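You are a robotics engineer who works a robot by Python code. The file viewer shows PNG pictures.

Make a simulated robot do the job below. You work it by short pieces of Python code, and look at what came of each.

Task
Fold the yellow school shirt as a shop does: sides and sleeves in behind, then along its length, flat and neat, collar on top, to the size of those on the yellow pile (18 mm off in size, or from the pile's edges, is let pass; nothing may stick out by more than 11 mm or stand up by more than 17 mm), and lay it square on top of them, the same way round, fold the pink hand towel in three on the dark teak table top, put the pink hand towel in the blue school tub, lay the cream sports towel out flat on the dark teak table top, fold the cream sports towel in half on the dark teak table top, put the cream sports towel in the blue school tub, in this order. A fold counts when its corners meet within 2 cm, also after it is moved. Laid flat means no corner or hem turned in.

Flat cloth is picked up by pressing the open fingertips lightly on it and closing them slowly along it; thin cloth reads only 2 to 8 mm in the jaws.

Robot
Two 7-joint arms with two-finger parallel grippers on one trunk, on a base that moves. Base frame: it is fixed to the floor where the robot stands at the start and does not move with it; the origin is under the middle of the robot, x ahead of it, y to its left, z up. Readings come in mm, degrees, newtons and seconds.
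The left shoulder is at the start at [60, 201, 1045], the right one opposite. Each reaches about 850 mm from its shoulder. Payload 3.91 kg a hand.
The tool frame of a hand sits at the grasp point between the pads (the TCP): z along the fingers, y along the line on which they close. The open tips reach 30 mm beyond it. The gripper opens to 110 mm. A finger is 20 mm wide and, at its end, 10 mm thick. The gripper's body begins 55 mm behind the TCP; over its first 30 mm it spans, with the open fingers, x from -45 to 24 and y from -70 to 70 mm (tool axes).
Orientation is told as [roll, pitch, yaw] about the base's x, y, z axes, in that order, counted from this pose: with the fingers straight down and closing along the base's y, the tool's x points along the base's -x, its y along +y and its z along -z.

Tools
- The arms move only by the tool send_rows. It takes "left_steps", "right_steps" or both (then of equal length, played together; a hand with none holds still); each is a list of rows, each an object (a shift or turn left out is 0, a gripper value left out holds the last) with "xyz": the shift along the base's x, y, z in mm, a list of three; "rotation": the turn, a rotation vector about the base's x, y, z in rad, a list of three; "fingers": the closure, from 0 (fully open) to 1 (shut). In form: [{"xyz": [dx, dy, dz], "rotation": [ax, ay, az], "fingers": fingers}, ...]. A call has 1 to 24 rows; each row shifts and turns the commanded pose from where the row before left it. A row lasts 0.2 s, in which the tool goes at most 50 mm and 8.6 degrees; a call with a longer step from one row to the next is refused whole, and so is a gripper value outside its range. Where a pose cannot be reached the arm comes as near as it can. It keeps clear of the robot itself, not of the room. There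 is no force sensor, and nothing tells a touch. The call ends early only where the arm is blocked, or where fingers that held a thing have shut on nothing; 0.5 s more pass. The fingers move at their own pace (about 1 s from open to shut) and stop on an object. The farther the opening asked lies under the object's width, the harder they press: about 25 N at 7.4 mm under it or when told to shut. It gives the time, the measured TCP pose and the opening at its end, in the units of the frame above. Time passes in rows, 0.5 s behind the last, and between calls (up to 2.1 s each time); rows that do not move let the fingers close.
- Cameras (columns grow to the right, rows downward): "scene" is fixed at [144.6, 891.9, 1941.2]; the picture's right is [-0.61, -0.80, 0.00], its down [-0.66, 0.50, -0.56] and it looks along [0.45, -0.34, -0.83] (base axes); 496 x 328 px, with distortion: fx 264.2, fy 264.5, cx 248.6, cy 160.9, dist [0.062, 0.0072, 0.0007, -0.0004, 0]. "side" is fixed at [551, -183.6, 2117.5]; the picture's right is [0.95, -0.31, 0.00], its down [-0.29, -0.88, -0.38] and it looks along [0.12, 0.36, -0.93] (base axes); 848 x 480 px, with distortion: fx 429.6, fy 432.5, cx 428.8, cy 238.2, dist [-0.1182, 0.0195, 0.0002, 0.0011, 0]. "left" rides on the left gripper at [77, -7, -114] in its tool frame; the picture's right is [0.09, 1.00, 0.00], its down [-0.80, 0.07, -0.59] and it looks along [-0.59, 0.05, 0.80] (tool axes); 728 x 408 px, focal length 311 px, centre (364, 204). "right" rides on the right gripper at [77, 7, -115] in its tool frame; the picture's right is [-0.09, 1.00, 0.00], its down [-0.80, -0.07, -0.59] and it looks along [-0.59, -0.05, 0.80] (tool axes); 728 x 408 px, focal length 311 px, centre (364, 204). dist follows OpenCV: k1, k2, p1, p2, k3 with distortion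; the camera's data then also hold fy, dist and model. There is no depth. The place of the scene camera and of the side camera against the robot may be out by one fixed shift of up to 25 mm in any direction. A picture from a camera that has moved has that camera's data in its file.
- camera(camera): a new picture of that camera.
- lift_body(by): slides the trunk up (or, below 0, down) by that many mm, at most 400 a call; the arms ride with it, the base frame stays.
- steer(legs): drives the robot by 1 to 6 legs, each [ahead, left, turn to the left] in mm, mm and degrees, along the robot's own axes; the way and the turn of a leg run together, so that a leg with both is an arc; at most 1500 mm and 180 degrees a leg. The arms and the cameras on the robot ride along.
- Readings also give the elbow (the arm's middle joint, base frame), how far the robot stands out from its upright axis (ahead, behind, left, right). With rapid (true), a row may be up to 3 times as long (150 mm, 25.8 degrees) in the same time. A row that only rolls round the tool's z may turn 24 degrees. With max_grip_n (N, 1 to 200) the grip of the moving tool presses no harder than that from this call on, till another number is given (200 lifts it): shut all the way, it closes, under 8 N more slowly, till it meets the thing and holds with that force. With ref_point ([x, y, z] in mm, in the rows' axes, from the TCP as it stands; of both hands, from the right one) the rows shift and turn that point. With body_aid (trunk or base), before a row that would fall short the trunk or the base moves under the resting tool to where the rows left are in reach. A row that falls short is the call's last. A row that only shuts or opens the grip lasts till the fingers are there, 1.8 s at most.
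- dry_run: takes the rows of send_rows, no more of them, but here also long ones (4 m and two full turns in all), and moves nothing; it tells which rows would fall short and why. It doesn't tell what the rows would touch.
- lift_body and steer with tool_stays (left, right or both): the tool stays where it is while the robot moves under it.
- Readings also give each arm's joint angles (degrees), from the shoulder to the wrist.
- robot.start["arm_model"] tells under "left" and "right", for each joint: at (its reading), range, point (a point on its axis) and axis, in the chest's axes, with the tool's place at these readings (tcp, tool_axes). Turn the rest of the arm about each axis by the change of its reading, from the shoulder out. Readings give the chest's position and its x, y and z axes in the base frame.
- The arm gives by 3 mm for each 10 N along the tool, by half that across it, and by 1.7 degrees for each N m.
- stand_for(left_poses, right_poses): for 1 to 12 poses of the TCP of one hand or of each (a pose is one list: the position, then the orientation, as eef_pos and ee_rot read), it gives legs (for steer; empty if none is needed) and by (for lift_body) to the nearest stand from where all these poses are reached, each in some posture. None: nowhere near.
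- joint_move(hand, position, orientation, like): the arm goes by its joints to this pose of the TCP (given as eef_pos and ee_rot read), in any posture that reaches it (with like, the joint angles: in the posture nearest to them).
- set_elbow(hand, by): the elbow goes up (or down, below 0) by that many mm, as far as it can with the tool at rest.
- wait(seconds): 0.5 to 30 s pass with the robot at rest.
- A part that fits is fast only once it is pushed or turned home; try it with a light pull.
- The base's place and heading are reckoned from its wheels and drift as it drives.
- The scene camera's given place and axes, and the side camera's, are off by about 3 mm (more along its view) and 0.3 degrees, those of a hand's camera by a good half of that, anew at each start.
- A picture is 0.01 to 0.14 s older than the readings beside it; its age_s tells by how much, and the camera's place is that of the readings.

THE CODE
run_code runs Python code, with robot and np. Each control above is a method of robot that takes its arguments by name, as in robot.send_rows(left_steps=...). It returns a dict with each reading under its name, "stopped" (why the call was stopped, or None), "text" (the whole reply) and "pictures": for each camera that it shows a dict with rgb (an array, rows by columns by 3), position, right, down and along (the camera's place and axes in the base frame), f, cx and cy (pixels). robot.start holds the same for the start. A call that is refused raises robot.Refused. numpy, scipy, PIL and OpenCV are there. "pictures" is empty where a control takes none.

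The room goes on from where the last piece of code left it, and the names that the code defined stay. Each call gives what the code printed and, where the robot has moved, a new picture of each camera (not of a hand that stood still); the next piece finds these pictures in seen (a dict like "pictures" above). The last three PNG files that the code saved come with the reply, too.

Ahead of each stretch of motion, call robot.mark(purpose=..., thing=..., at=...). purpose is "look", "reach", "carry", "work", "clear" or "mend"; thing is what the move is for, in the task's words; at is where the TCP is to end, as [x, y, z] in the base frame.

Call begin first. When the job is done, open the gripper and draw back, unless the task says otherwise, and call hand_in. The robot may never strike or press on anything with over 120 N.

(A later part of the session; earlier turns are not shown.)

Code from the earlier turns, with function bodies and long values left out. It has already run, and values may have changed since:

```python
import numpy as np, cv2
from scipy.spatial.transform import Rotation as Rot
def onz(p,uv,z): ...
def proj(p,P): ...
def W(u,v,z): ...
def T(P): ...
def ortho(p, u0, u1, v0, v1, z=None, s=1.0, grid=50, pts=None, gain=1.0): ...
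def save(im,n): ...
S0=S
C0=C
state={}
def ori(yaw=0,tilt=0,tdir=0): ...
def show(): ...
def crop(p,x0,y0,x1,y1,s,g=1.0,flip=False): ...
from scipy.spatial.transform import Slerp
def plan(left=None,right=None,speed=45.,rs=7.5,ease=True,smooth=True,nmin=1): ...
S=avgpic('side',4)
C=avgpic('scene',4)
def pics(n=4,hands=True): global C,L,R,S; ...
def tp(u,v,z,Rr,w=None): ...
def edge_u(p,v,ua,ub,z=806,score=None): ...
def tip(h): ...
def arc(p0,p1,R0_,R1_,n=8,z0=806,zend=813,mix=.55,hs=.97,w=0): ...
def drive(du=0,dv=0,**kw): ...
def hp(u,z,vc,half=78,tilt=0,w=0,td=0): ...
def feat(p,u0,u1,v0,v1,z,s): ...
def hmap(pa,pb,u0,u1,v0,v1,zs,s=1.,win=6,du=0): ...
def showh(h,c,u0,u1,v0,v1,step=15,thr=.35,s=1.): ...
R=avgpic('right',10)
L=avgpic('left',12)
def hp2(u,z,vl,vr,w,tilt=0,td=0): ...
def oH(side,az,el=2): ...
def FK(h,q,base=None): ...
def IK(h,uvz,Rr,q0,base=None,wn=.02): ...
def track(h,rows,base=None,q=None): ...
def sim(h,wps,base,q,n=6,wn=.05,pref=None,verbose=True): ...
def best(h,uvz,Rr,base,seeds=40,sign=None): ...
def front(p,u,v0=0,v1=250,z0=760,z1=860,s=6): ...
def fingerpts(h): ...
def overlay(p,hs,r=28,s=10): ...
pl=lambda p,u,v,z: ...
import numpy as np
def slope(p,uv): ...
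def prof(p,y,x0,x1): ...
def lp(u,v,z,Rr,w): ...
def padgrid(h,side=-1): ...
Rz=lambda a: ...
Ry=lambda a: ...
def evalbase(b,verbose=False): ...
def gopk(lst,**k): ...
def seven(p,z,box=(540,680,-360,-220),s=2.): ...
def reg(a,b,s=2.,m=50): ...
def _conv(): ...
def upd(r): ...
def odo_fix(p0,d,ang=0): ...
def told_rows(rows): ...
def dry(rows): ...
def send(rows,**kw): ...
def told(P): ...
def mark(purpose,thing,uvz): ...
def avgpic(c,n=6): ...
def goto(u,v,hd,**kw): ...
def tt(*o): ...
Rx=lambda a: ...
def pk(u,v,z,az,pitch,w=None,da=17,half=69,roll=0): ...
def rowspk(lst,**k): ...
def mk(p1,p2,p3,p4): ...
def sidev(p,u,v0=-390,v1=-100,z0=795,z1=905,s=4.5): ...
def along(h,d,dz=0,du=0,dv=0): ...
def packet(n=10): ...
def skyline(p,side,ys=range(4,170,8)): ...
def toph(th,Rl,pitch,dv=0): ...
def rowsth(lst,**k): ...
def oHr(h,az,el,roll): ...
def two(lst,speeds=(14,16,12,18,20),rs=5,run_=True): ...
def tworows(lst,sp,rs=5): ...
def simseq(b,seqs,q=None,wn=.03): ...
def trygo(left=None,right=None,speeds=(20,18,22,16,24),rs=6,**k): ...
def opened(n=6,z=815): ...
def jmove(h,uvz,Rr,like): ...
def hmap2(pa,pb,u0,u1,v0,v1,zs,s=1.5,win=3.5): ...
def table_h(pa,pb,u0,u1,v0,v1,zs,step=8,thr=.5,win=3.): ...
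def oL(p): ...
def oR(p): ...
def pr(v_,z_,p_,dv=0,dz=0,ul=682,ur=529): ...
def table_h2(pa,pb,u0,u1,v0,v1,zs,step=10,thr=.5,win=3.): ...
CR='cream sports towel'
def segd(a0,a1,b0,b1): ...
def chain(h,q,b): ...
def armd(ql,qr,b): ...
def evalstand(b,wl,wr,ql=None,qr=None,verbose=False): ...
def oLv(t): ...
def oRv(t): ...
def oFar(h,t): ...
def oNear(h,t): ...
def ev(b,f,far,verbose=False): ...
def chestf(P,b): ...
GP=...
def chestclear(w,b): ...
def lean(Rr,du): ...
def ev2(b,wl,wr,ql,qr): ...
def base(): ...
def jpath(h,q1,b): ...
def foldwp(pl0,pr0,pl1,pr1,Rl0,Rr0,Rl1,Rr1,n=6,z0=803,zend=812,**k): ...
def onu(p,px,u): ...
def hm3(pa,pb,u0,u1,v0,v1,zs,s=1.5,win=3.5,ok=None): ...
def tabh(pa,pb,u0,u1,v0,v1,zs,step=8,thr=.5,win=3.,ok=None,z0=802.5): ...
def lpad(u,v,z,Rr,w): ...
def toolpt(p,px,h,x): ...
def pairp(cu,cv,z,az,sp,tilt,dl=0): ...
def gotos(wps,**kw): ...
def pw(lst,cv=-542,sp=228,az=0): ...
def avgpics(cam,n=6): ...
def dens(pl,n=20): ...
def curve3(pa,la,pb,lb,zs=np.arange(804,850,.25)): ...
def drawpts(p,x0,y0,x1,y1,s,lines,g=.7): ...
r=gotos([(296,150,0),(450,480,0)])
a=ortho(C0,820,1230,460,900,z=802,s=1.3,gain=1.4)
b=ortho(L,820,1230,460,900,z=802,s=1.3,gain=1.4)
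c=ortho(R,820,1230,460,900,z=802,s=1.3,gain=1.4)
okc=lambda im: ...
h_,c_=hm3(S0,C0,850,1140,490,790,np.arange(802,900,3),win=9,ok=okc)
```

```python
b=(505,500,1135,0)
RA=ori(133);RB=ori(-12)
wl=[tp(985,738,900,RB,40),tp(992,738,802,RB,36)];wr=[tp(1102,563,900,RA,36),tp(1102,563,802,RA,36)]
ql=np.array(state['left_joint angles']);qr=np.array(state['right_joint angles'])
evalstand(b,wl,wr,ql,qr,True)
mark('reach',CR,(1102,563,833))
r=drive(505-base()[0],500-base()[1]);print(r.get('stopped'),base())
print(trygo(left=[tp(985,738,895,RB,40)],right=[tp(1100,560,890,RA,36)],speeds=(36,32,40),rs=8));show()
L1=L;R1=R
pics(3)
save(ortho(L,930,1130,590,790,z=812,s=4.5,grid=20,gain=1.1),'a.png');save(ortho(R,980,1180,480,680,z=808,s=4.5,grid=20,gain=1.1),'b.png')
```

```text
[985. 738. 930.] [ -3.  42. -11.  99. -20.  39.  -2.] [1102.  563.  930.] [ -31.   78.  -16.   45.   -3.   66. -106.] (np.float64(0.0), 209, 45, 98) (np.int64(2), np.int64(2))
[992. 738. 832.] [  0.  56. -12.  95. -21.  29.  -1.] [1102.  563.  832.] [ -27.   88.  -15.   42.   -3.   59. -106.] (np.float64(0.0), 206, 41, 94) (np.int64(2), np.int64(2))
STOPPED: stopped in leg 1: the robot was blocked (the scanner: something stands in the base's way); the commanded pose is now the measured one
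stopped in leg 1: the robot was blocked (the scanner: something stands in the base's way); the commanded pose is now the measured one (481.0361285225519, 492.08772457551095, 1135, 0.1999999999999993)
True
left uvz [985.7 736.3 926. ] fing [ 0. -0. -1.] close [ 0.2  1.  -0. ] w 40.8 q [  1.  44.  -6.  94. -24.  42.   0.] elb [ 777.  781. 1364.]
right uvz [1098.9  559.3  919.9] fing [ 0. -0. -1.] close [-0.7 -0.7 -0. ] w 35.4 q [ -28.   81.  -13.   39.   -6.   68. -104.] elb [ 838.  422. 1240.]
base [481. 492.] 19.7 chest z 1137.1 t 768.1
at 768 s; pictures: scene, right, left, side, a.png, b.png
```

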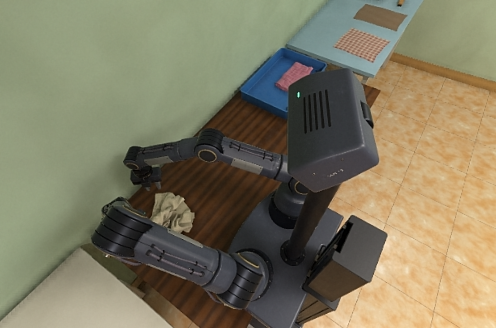

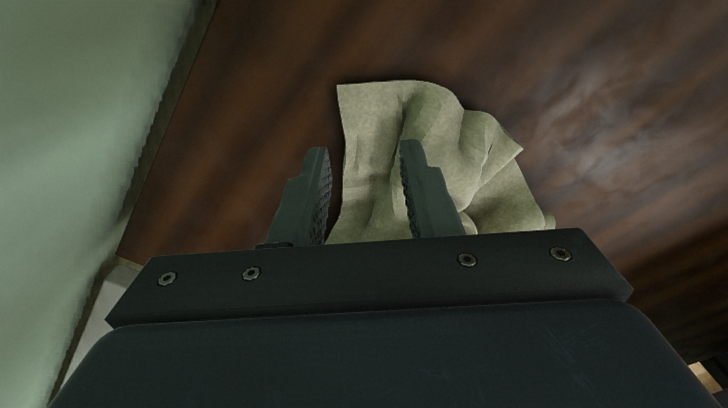

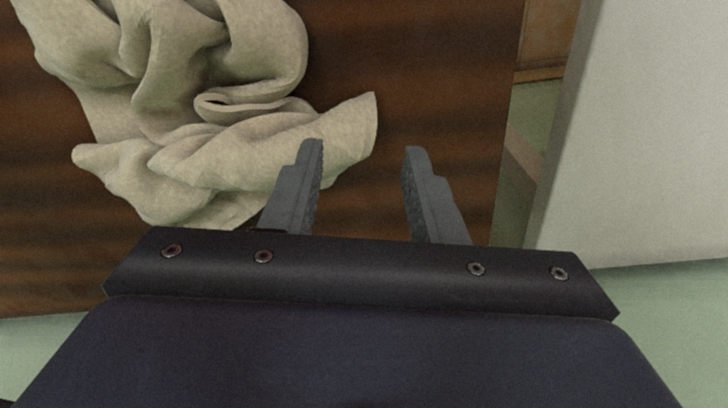

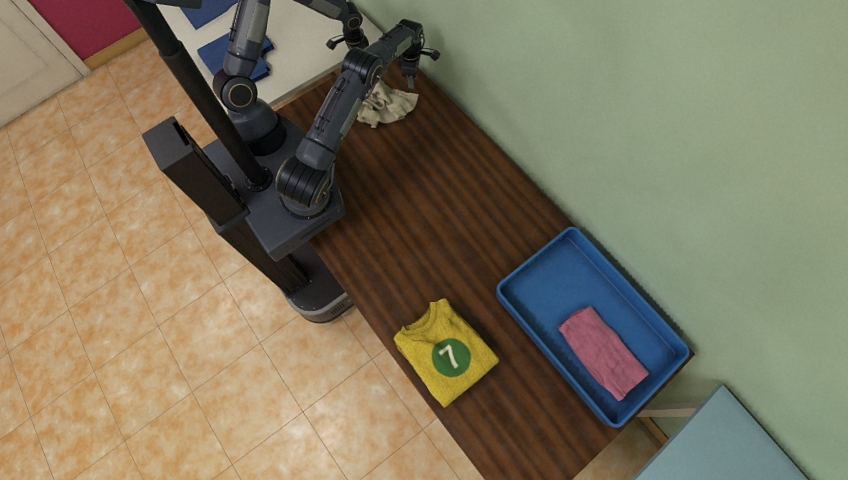

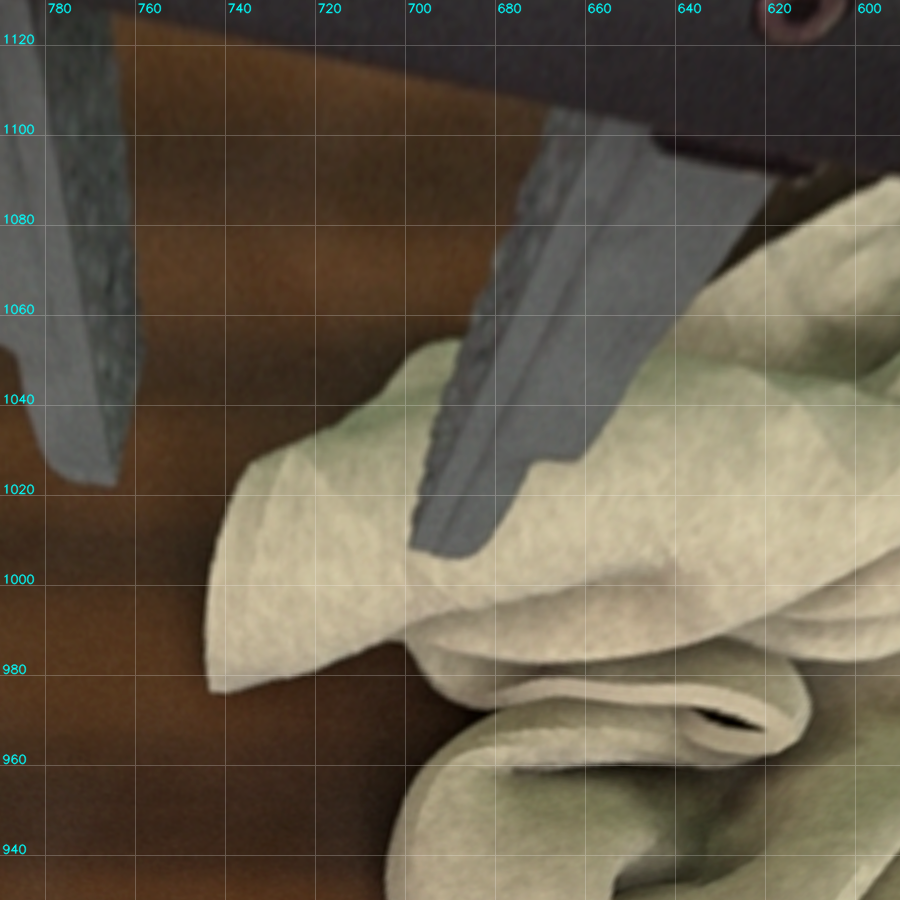

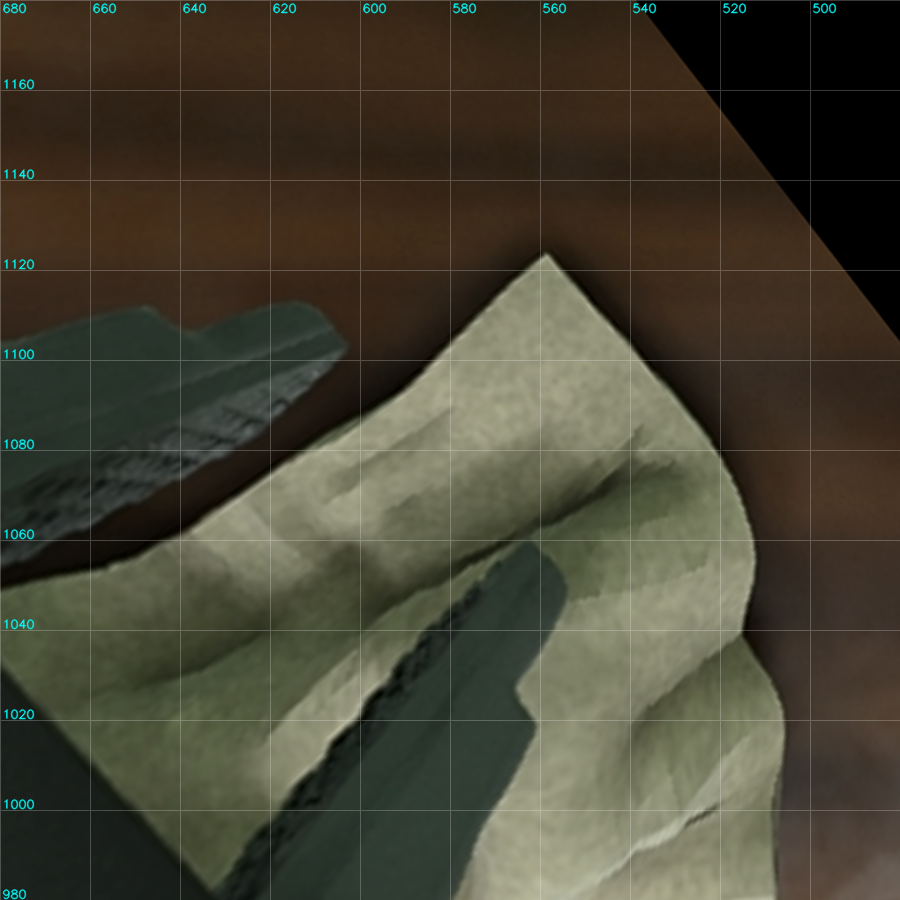

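```python
print('A',tt((R,(336.5,84.5)),(R1,(241,170.5))),tt((R,(336.5,84.5)),(L1,(473.5,203))))
print('B',tt((L,(374.5,92)),(L1,(376,26.5))))
print('B2',tt((L,(369,154)),(L1,(417,45))))
save(crop(R,320,65,570,250,6,.8),'a.png');save(crop(L,60,0,400,240,4.5,.9),'b.png')
h_,c_=hm3(L,L1,960,1060,670,760,np.arange(802,880,1.),win=4,ok=okc)
print('    '+' '.join('%4d'%v for v in range(750,670,-6)))
for u in range(1054,960,-6): print('%4d'%u,' '.join(('%4d'%(h_[int((1060-u)*1.5),int((760-v)*1.5)]-802) if c_[int((1060-u)*1.5),int((760-v)*1.5)]>.4 else '   .') for v in range(750,670,-6)))
h_,c_=hm3(R,R1,1050,1130,510,610,np.arange(800,850,1.),win=4,ok=okc)
print('    '+' '.join('%4d'%v for v in range(604,510,-6)))
for u in range(1124,1050,-6): print('%4d'%u,' '.join(('%4d'%(h_[int((1130-u)*1.5),int((610-v)*1.5)]-802) if c_[int((1130-u)*1.5),int((610-v)*1.5)]>.4 else '   .') for v in range(604,510,-6)))
```

```text
A (array([1123.4,  559.1,  807.6]), [0.6, 0.6]) (array([1123.1,  558. ,  808.3]), [0.6, 0.6])
B (array([975.6, 744.3, 817.2]), [0.1, 0.1])
B2 (array([1010.2,  736.5,  842.2]), [0.5, 0.5])
     750  744  738  732  726  720  714  708  702  696  690  684  678  672
1054    .    .    .    .    .    .    .    .    .    .    .    .    .    .
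1048    .    .    .    .    .    .    .    .    .    .   11    .    .    .
1042    .    .    .    .    .    .    .    .    .   25    .    .    .    .
1036    .    .    .    .    .    .    .    .   26   33    .    .    .    .
1030    .    .    .    .    .    .    .   28   30    .    .    .    .    .
1024    .    .    .    .    .    .   30   30    .    .    .    .    .    .
1018    .    .    .    .   33   31   30    .    .    .    .    .    .    2
1012    .    .    .   39   36   34    .   72   11    .    .    .   13   47
1006    .    .   40   40   47   49   76   52   21    .    .    .    .   59
1000    .    .   40   41   47   51   53   55    .    .    .   56   66   66
 994    .    .   39   42   47   54   54   54    .    7   66    .   48   54
 988    .    .   36   32   24   29   33   33   21   11   11   48   49   53
 982    .   26   21   23   25   28   33   34   25   16   13   48   48   52
 976    .   32   17   23   25    .    .   77   77   28   13   10   35   32
 970    .    .    .    .    .    .    .    .    .    .   52   54   27   29
 964    .    .    .    .    .    .    .    .   59   51    .    1   29   29
     604  598  592  586  580  574  568  562  556  550  544  538  532  526  520  514
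1124    .    .    .    .    .    .    .    .    .    .    .    .    .    .    .    .
1118    .    .    .    .    .    .    .    9    8    .    .    .    .    .    .    .
1112    .    .    .    .    .    .    9    9    9    5    .    .    .    .    .    .
1106    .    .    .    .    .   10    9    9    8    4   11    .    .    .    .    .
1100    .    .    .    .   11   10   10    8    8    6    3   21    .    .    .    .
1094    .    .    .    9   11   13    8    7    7    6    5    3   30    .    .    .
1088    .    .    .    .    9   28    6    6    6    7    6    6    5    .    .    .
1082    .    .    .    .    .    6    5    5    .    8    7    7    7    7    .    .
1076    .    .    .    .    .    .    .   44   24    .   -2   35   -2    8    9    .
1070    .    .    .    .    .    .    .    .    .   37   39    .   36    0   11   20
1064    .    .    .    .    .    .    .    .    .   13    .   21   20    2   10   11
1058    .    .    .    .    .    .    .    .    .   -2   30   28   25    3    7    9
1052    .    .    .    .    .    .    .    .    .    .    .   29   25    3    8    7
at 768 s; pictures: a.png, b.png
```

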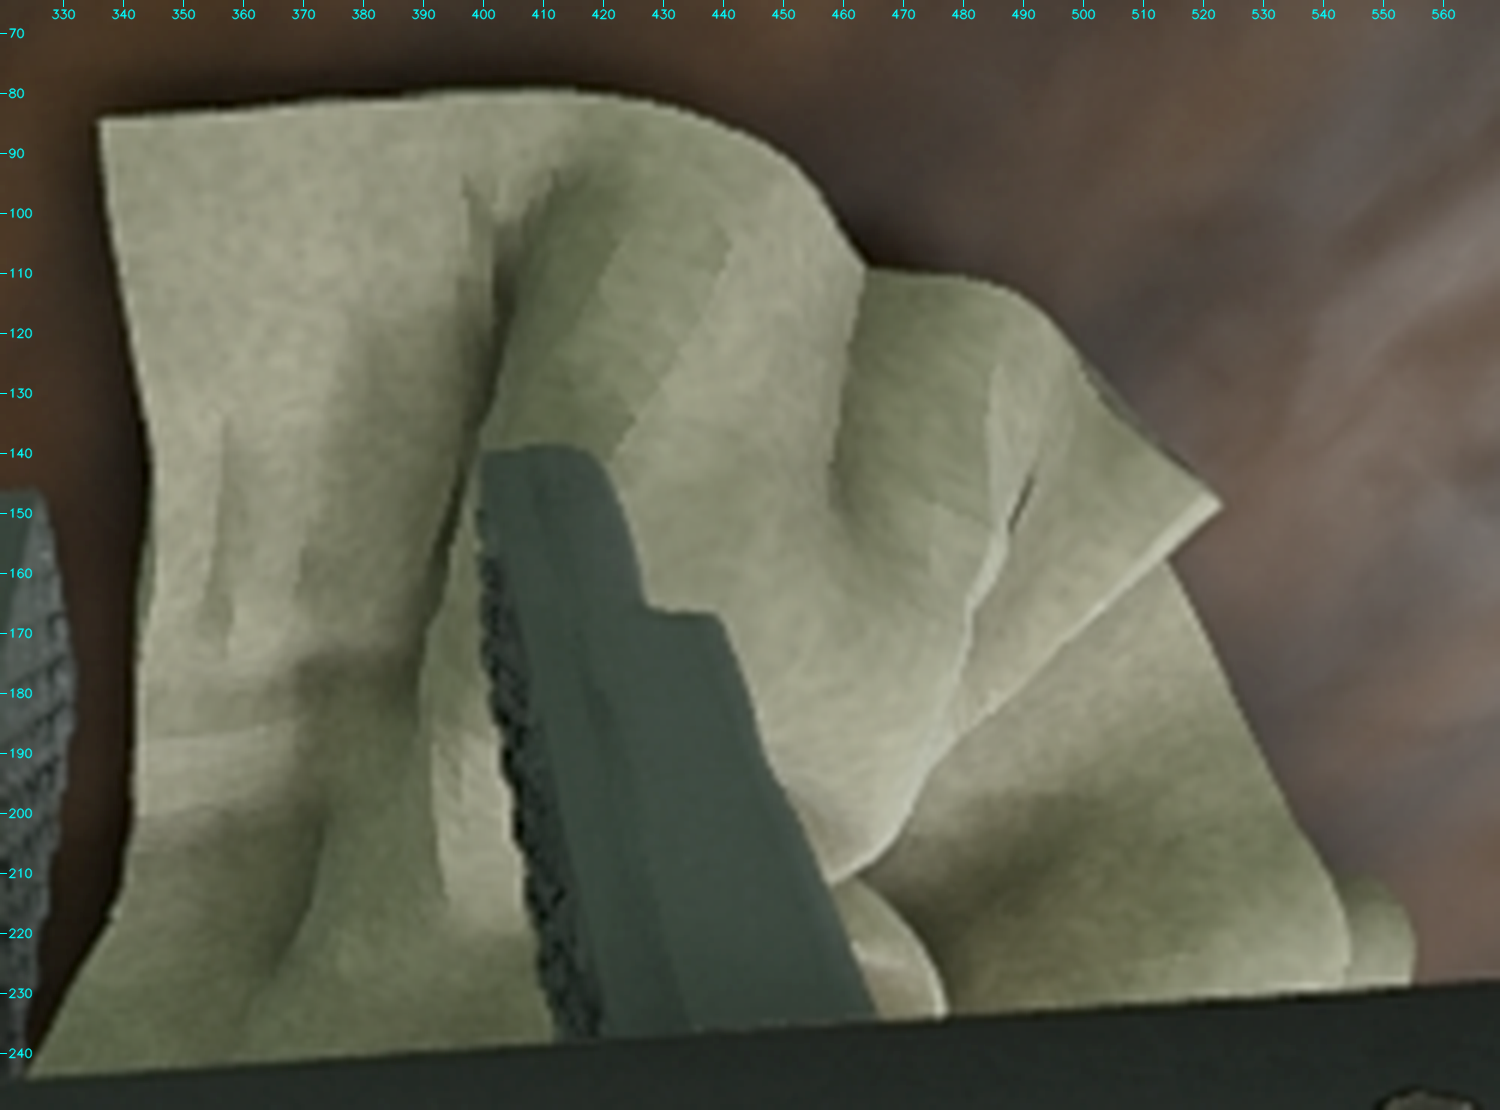

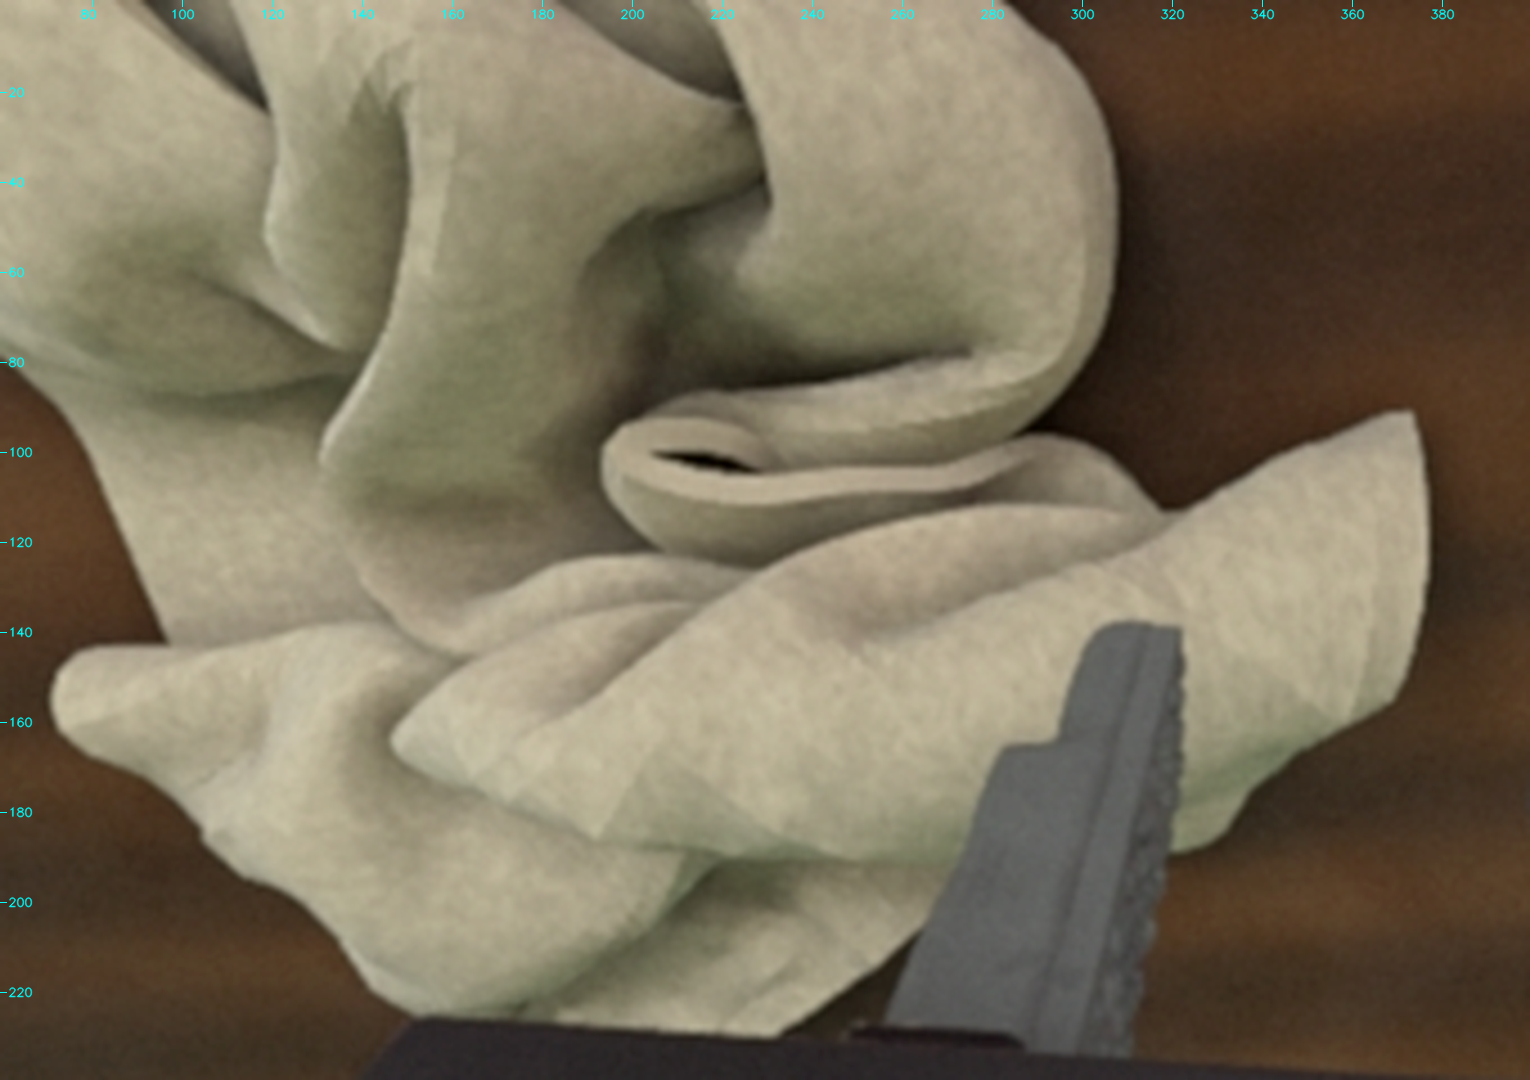

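```python
def mkR(f,x):
    """tool rotation from finger direction f and camera side x, both in table axes"""
    f=np.array(f,float);f/=np.linalg.norm(f);x=np.array(x,float);x-=f*(x@f);x/=np.linalg.norm(x)
    return np.c_[W(*x),W(*np.cross(f,x)),W(*f)]
el,az=np.radians(37),np.radians(-57)
fB=np.array([np.cos(el)*np.cos(az),np.cos(el)*np.sin(az),-np.sin(el)])
RB2=mkR(fB,(-.75,0,-.62));yB=T(RB2[:,1]);yB=yB*np.sign(yB[2]);print(fB.round(2),yB.round(2),T(RB2[:,0]).round(2))
Pu=np.array([986,721,839.]);wB=38
cB=Pu-yB*wB/2
def lowest(w): return T(W(*w[0])+GP@w[1].T)[:,2].min()
wB1=tp(*(cB-45*fB),RB2,wB);wB2=tp(*cB,RB2,wB)
print(cB,Pu-yB*wB,lowest(wB2))
wA1=tp(1104.4,564.6,835,RA,32);wA2=tp(1104.4,564.6,818,RA,32)
rows=plan(left=[tp(965,770,880,Slerp([0,1],Rot.from_matrix([RB,RB2]))(.7).as_matrix(),wB),wB1],right=[tp(1103,563,850,RA,32),wA1],speed=25,rs=7);print(len(rows['left']),dry(rows)['text'])
evalstand(base(),[wB1,wB2],[wA1,tp(1104.4,564.6,803,RA,32)],np.array(state['left_joint angles']),np.array(state['right_joint angles']),True);0
```

```text
[ 0.4 -0.7 -0.6] [-0.4 -0.7  0.5] [-0.8  0.  -0.6]
[994.1 735.1 829.2] [1002.2  749.2  819.4] 828.8993152416182
9 every row is in reach
[961. 785. 874.] [ 73.  65.  51.  98. -16.  29. -53.] [1104.  565.  865.] [ -25.   91.  -13.   28.   -6.   69. -106.] (np.float64(0.0), 263, 28, 97) (np.int64(3), np.int64(3))
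[981. 755. 847.] [ 67.  70.  48.  96. -17.  25. -52.] [1104.  565.  833.] [ -24.   95.  -13.   25.   -6.   68. -106.] (np.float64(0.0), 227, 25, 95) (np.int64(3), np.int64(3))
at 768 s; pictures: scene, side
```

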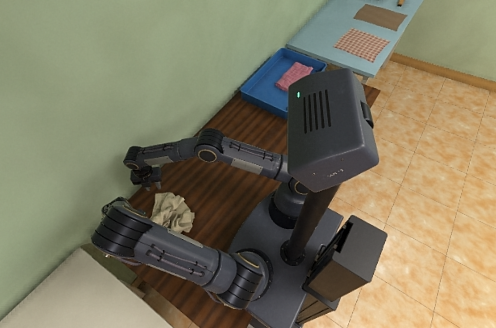

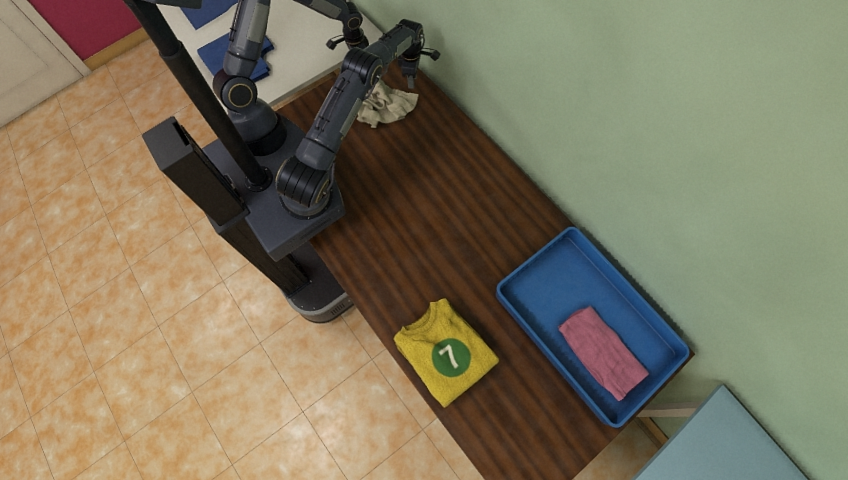

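```python
mark('reach',CR,(981,755,847))
send(rows);show()
pics(2)
def ov(p,x0,y0,x1,y1,s,pts,g=.85):
    im=crop(p,x0,y0,x1,y1,s,g).copy()
    for a in pts:
        q=proj(p,W(*a)[None])[0];q=((q-[x0,y0]+.5)*s).astype(int);cv2.circle(im,tuple(map(int,q)),5,(255,0,0),2)
    return im
xB=T(RB2[:,0])
save(ov(L,240,40,500,240,5,[Pu+10*xB,Pu-10*xB,Pu-yB*wB+10*xB,Pu-yB*wB-10*xB,(975.6,744.3,817.2)]),'a.png');save(crop(R,260,40,480,240,5,.8),'b.png')
print(dry(plan(right=[tp(1104.4,564.6,803,RA,32)],speed=10))['text'])
```

```text
left uvz [962.5 784.  875.3] fing [ 0.4 -0.7 -0.6] close [ 0.4  0.7 -0.5] w 37.8 q [ 69.  61.  45.  99.  -3.  28. -64.] elb [ 644. 1010. 1195.]
right uvz [1103.6  564.3  865.1] fing [ 0. -0. -1.] close [-0.7 -0.7  0. ] w 32.2 q [ -26.   89.  -12.   33.   -7.   66. -104.] elb [ 847.  429. 1195.]
base [481. 492.] 19.8 chest z 1137.1 t 770.3
every row is in reach
at 770 s; pictures: scene, right, left, side, a.png, b.png
```

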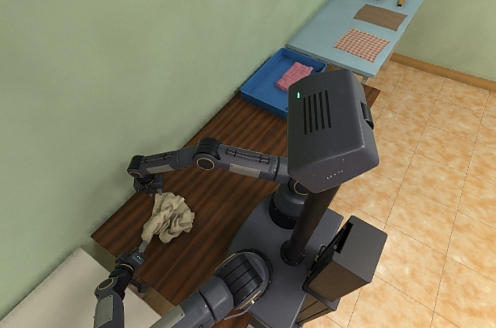

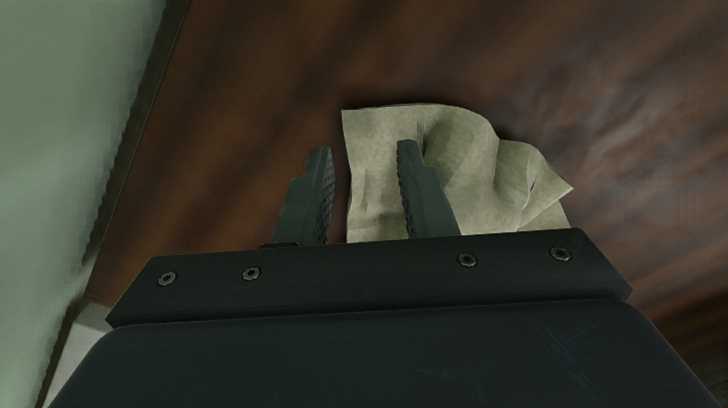

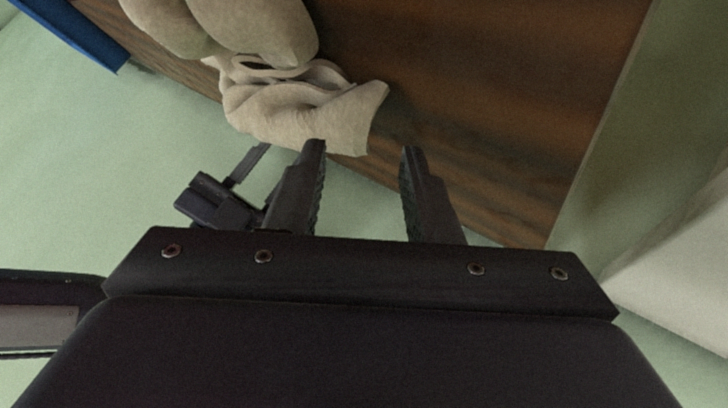

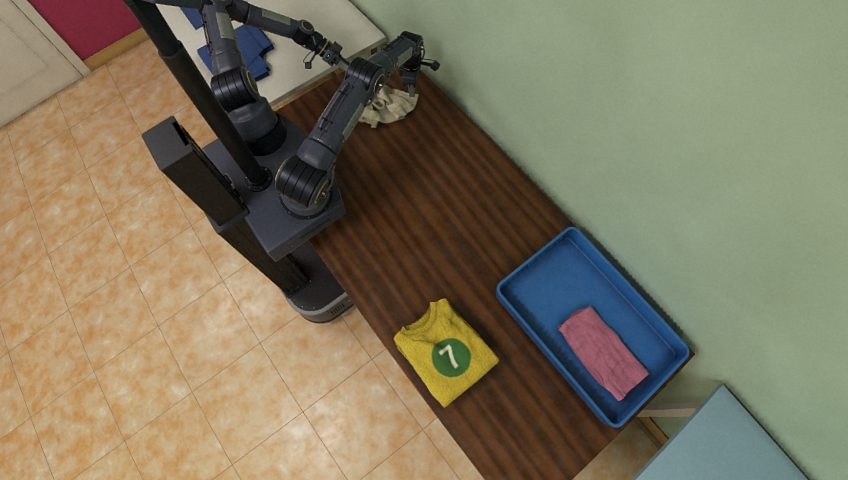

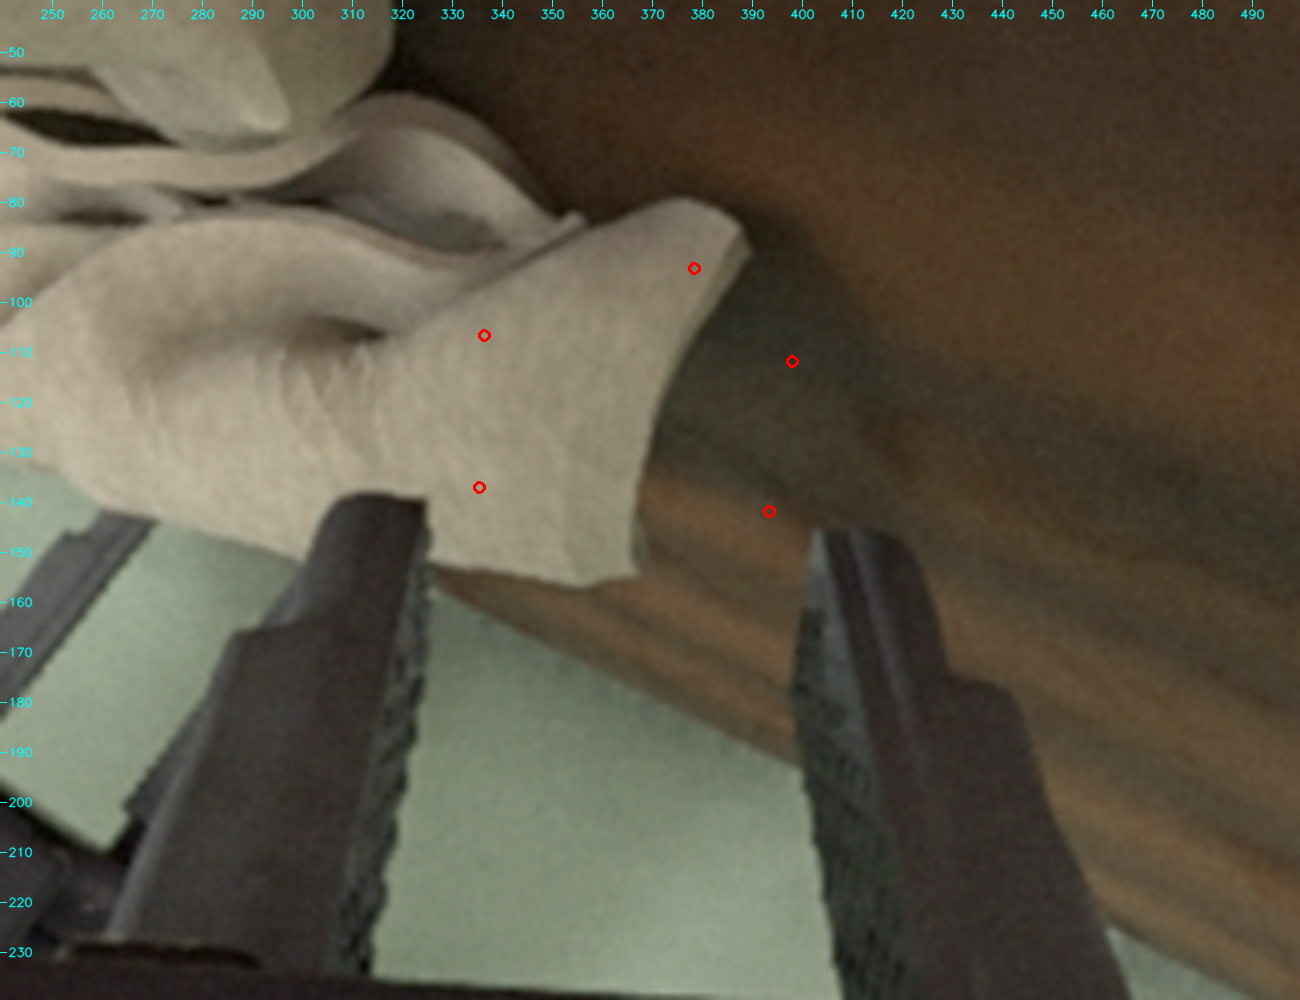

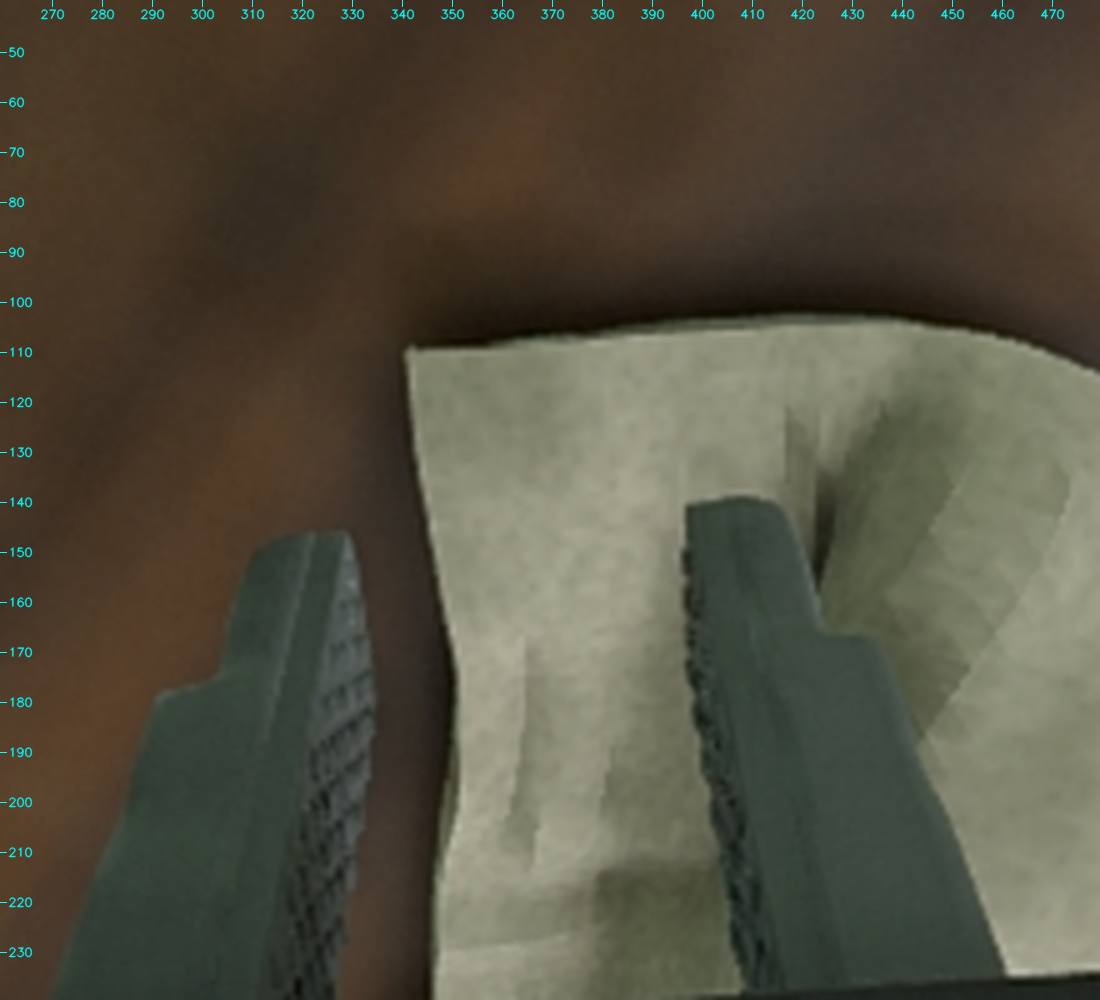

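```python
np.set_printoptions(suppress=True,precision=2)
print(curve3(L,[(367,154),(367,140),(369,125),(375,110),(382,99),(389.5,89)],L1,[(421,53),(417,45),(405,38),(392,31.5),(376,26.5)],zs=np.arange(800,860,.25)))
for px in [(389.5,89),(387,84),(376,79),(365,81.5),(355,83),(345,90),(335,97)]:
    print(px,[np.round(T(onz(L,px,z))) for z in (803,808,815,825)])
pics(4)
save(crop(L,290,45,420,170,9,.7),'a.png');save(crop(C,130,215,170,255,20),'b.png');save(crop(L1,355,15,430,110,10,.8),'c.png')
```

```text
[[1010.69  736.85  840.5     0.45]
 [ 994.97  742.29  838.      0.18]
 [ 985.13  744.68  833.      0.24]
 [ 982.48  743.81  824.      0.33]
 [ 982.76  742.88  815.5     0.23]
 [ 984.31  741.63  806.5     0.19]]
(389.5, 89) [array([989., 737., 803.]), array([982., 743., 808.]), array([972., 752., 815.]), array([958., 765., 825.])]
(387, 84) [array([985., 737., 803.]), array([978., 743., 808.]), array([968., 752., 815.]), array([954., 764., 825.])]
(376, 79) [array([983., 729., 803.]), array([976., 735., 808.]), array([967., 745., 815.]), array([953., 758., 825.])]
(365, 81.5) [array([989., 717., 803.]), array([982., 724., 808.]), array([972., 734., 815.]), array([957., 749., 825.])]
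(355, 83) [array([994., 705., 803.]), array([986., 713., 808.]), array([976., 724., 815.]), array([961., 740., 825.])]
(345, 90) [array([1006.,  688.,  803.]), array([998., 697., 808.]), array([987., 709., 815.]), array([971., 727., 825.])]
(335, 97) [array([1021.,  668.,  803.]), array([1012.,  678.,  808.]), array([1000.,  692.,  815.]), array([982., 711., 825.])]
at 770 s; pictures: a.png, b.png, c.png
```

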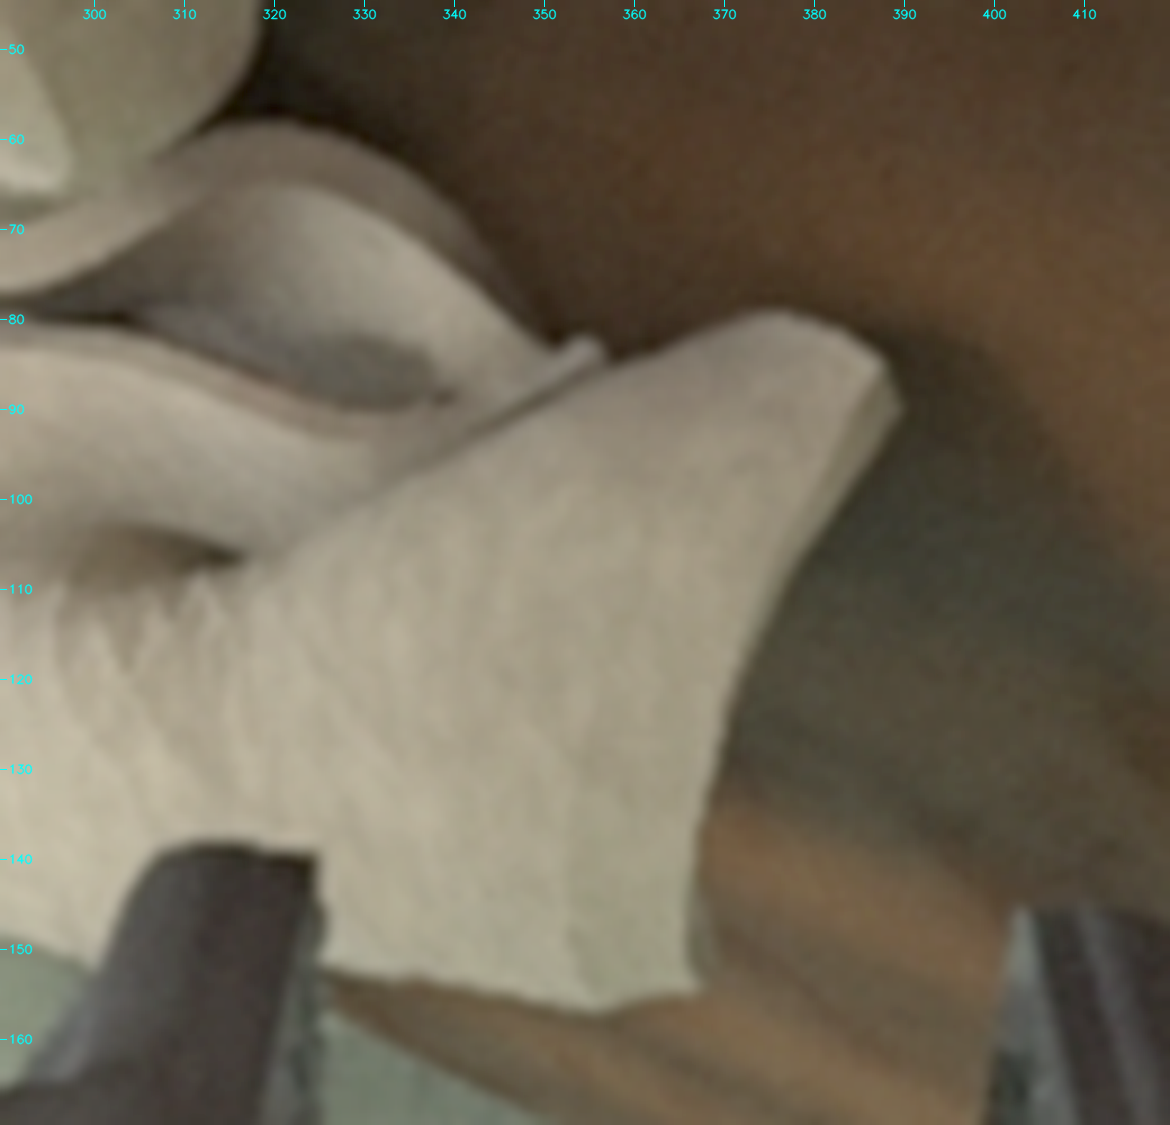

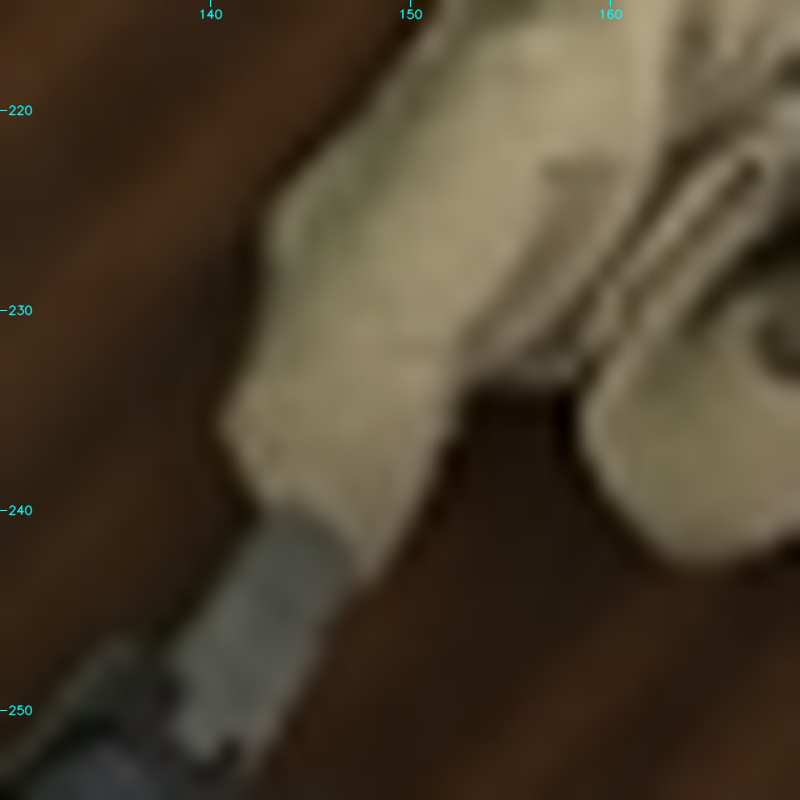

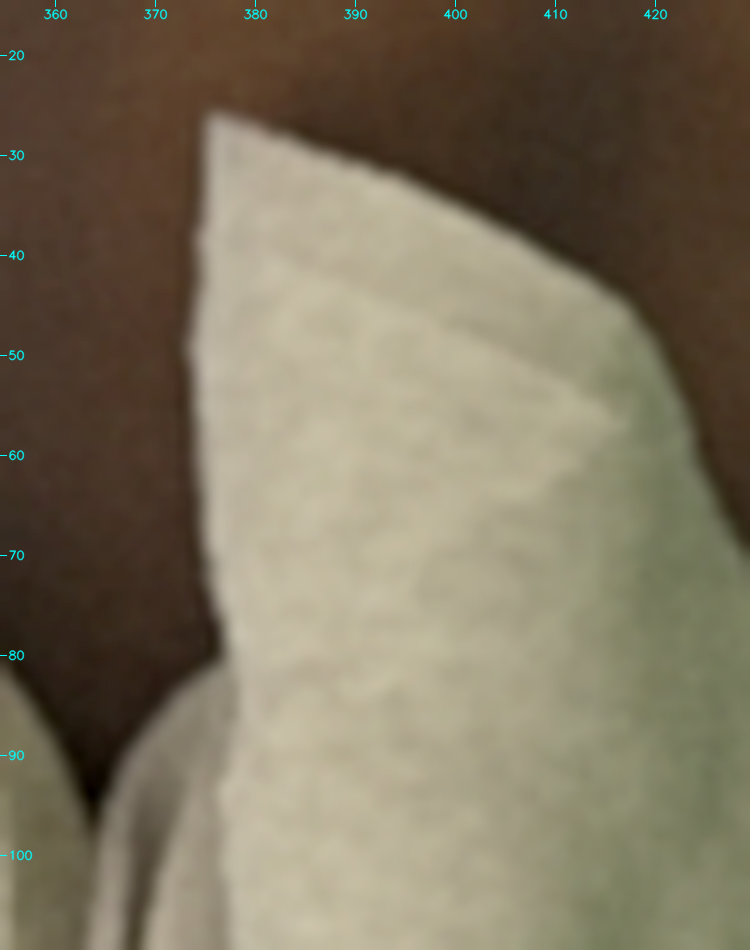

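```python
Pu=np.array([982,722,831.]);wB=30
cB=Pu-yB*wB/2
tipc=[cB+a*yB*(wB/2+10)+b*10*xB for a in(-1,1) for b in(-1,1)];print(np.round(tipc,1))
mark('reach',CR,tuple(cB-30*fB))
print(trygo(left=[tp(*(cB-25*fB),RB2,wB),tp(*cB,RB2,wB)],right=[tp(1104.4,564.6,818,RA,32),tp(1104.4,564.6,803.3,RA,32)],speeds=(10,9,11),rs=5));show()
pics(2)
save(crop(L,260,60,480,240,5,.8),'a.png');save(crop(R,260,60,480,240,5,.8),'b.png')
```

```text
[[1007.   751.4  816.4]
 [ 991.2  752.   804.2]
 [ 985.7  714.3  842.3]
 [ 969.8  714.9  830.1]]
True
left uvz [975.7 751.7 842.2] fing [ 0.43 -0.67 -0.6 ] close [ 0.43  0.74 -0.52] w 29.8 q [ 65.  67.  43.  97.  -4.  22. -64.] elb [ 672. 1003. 1164.]
right uvz [1103.8  564.1  834.5] fing [ 0.01 -0.01 -1.  ] close [-0.73 -0.68  0.  ] w 32.2 q [ -25.   93.  -12.   31.   -7.   65. -104.] elb [ 850.  431. 1171.]
base [481. 492.] 19.8 chest z 1137.2 t 771.7
at 772 s; pictures: scene, right, left, side, a.png, b.png
```

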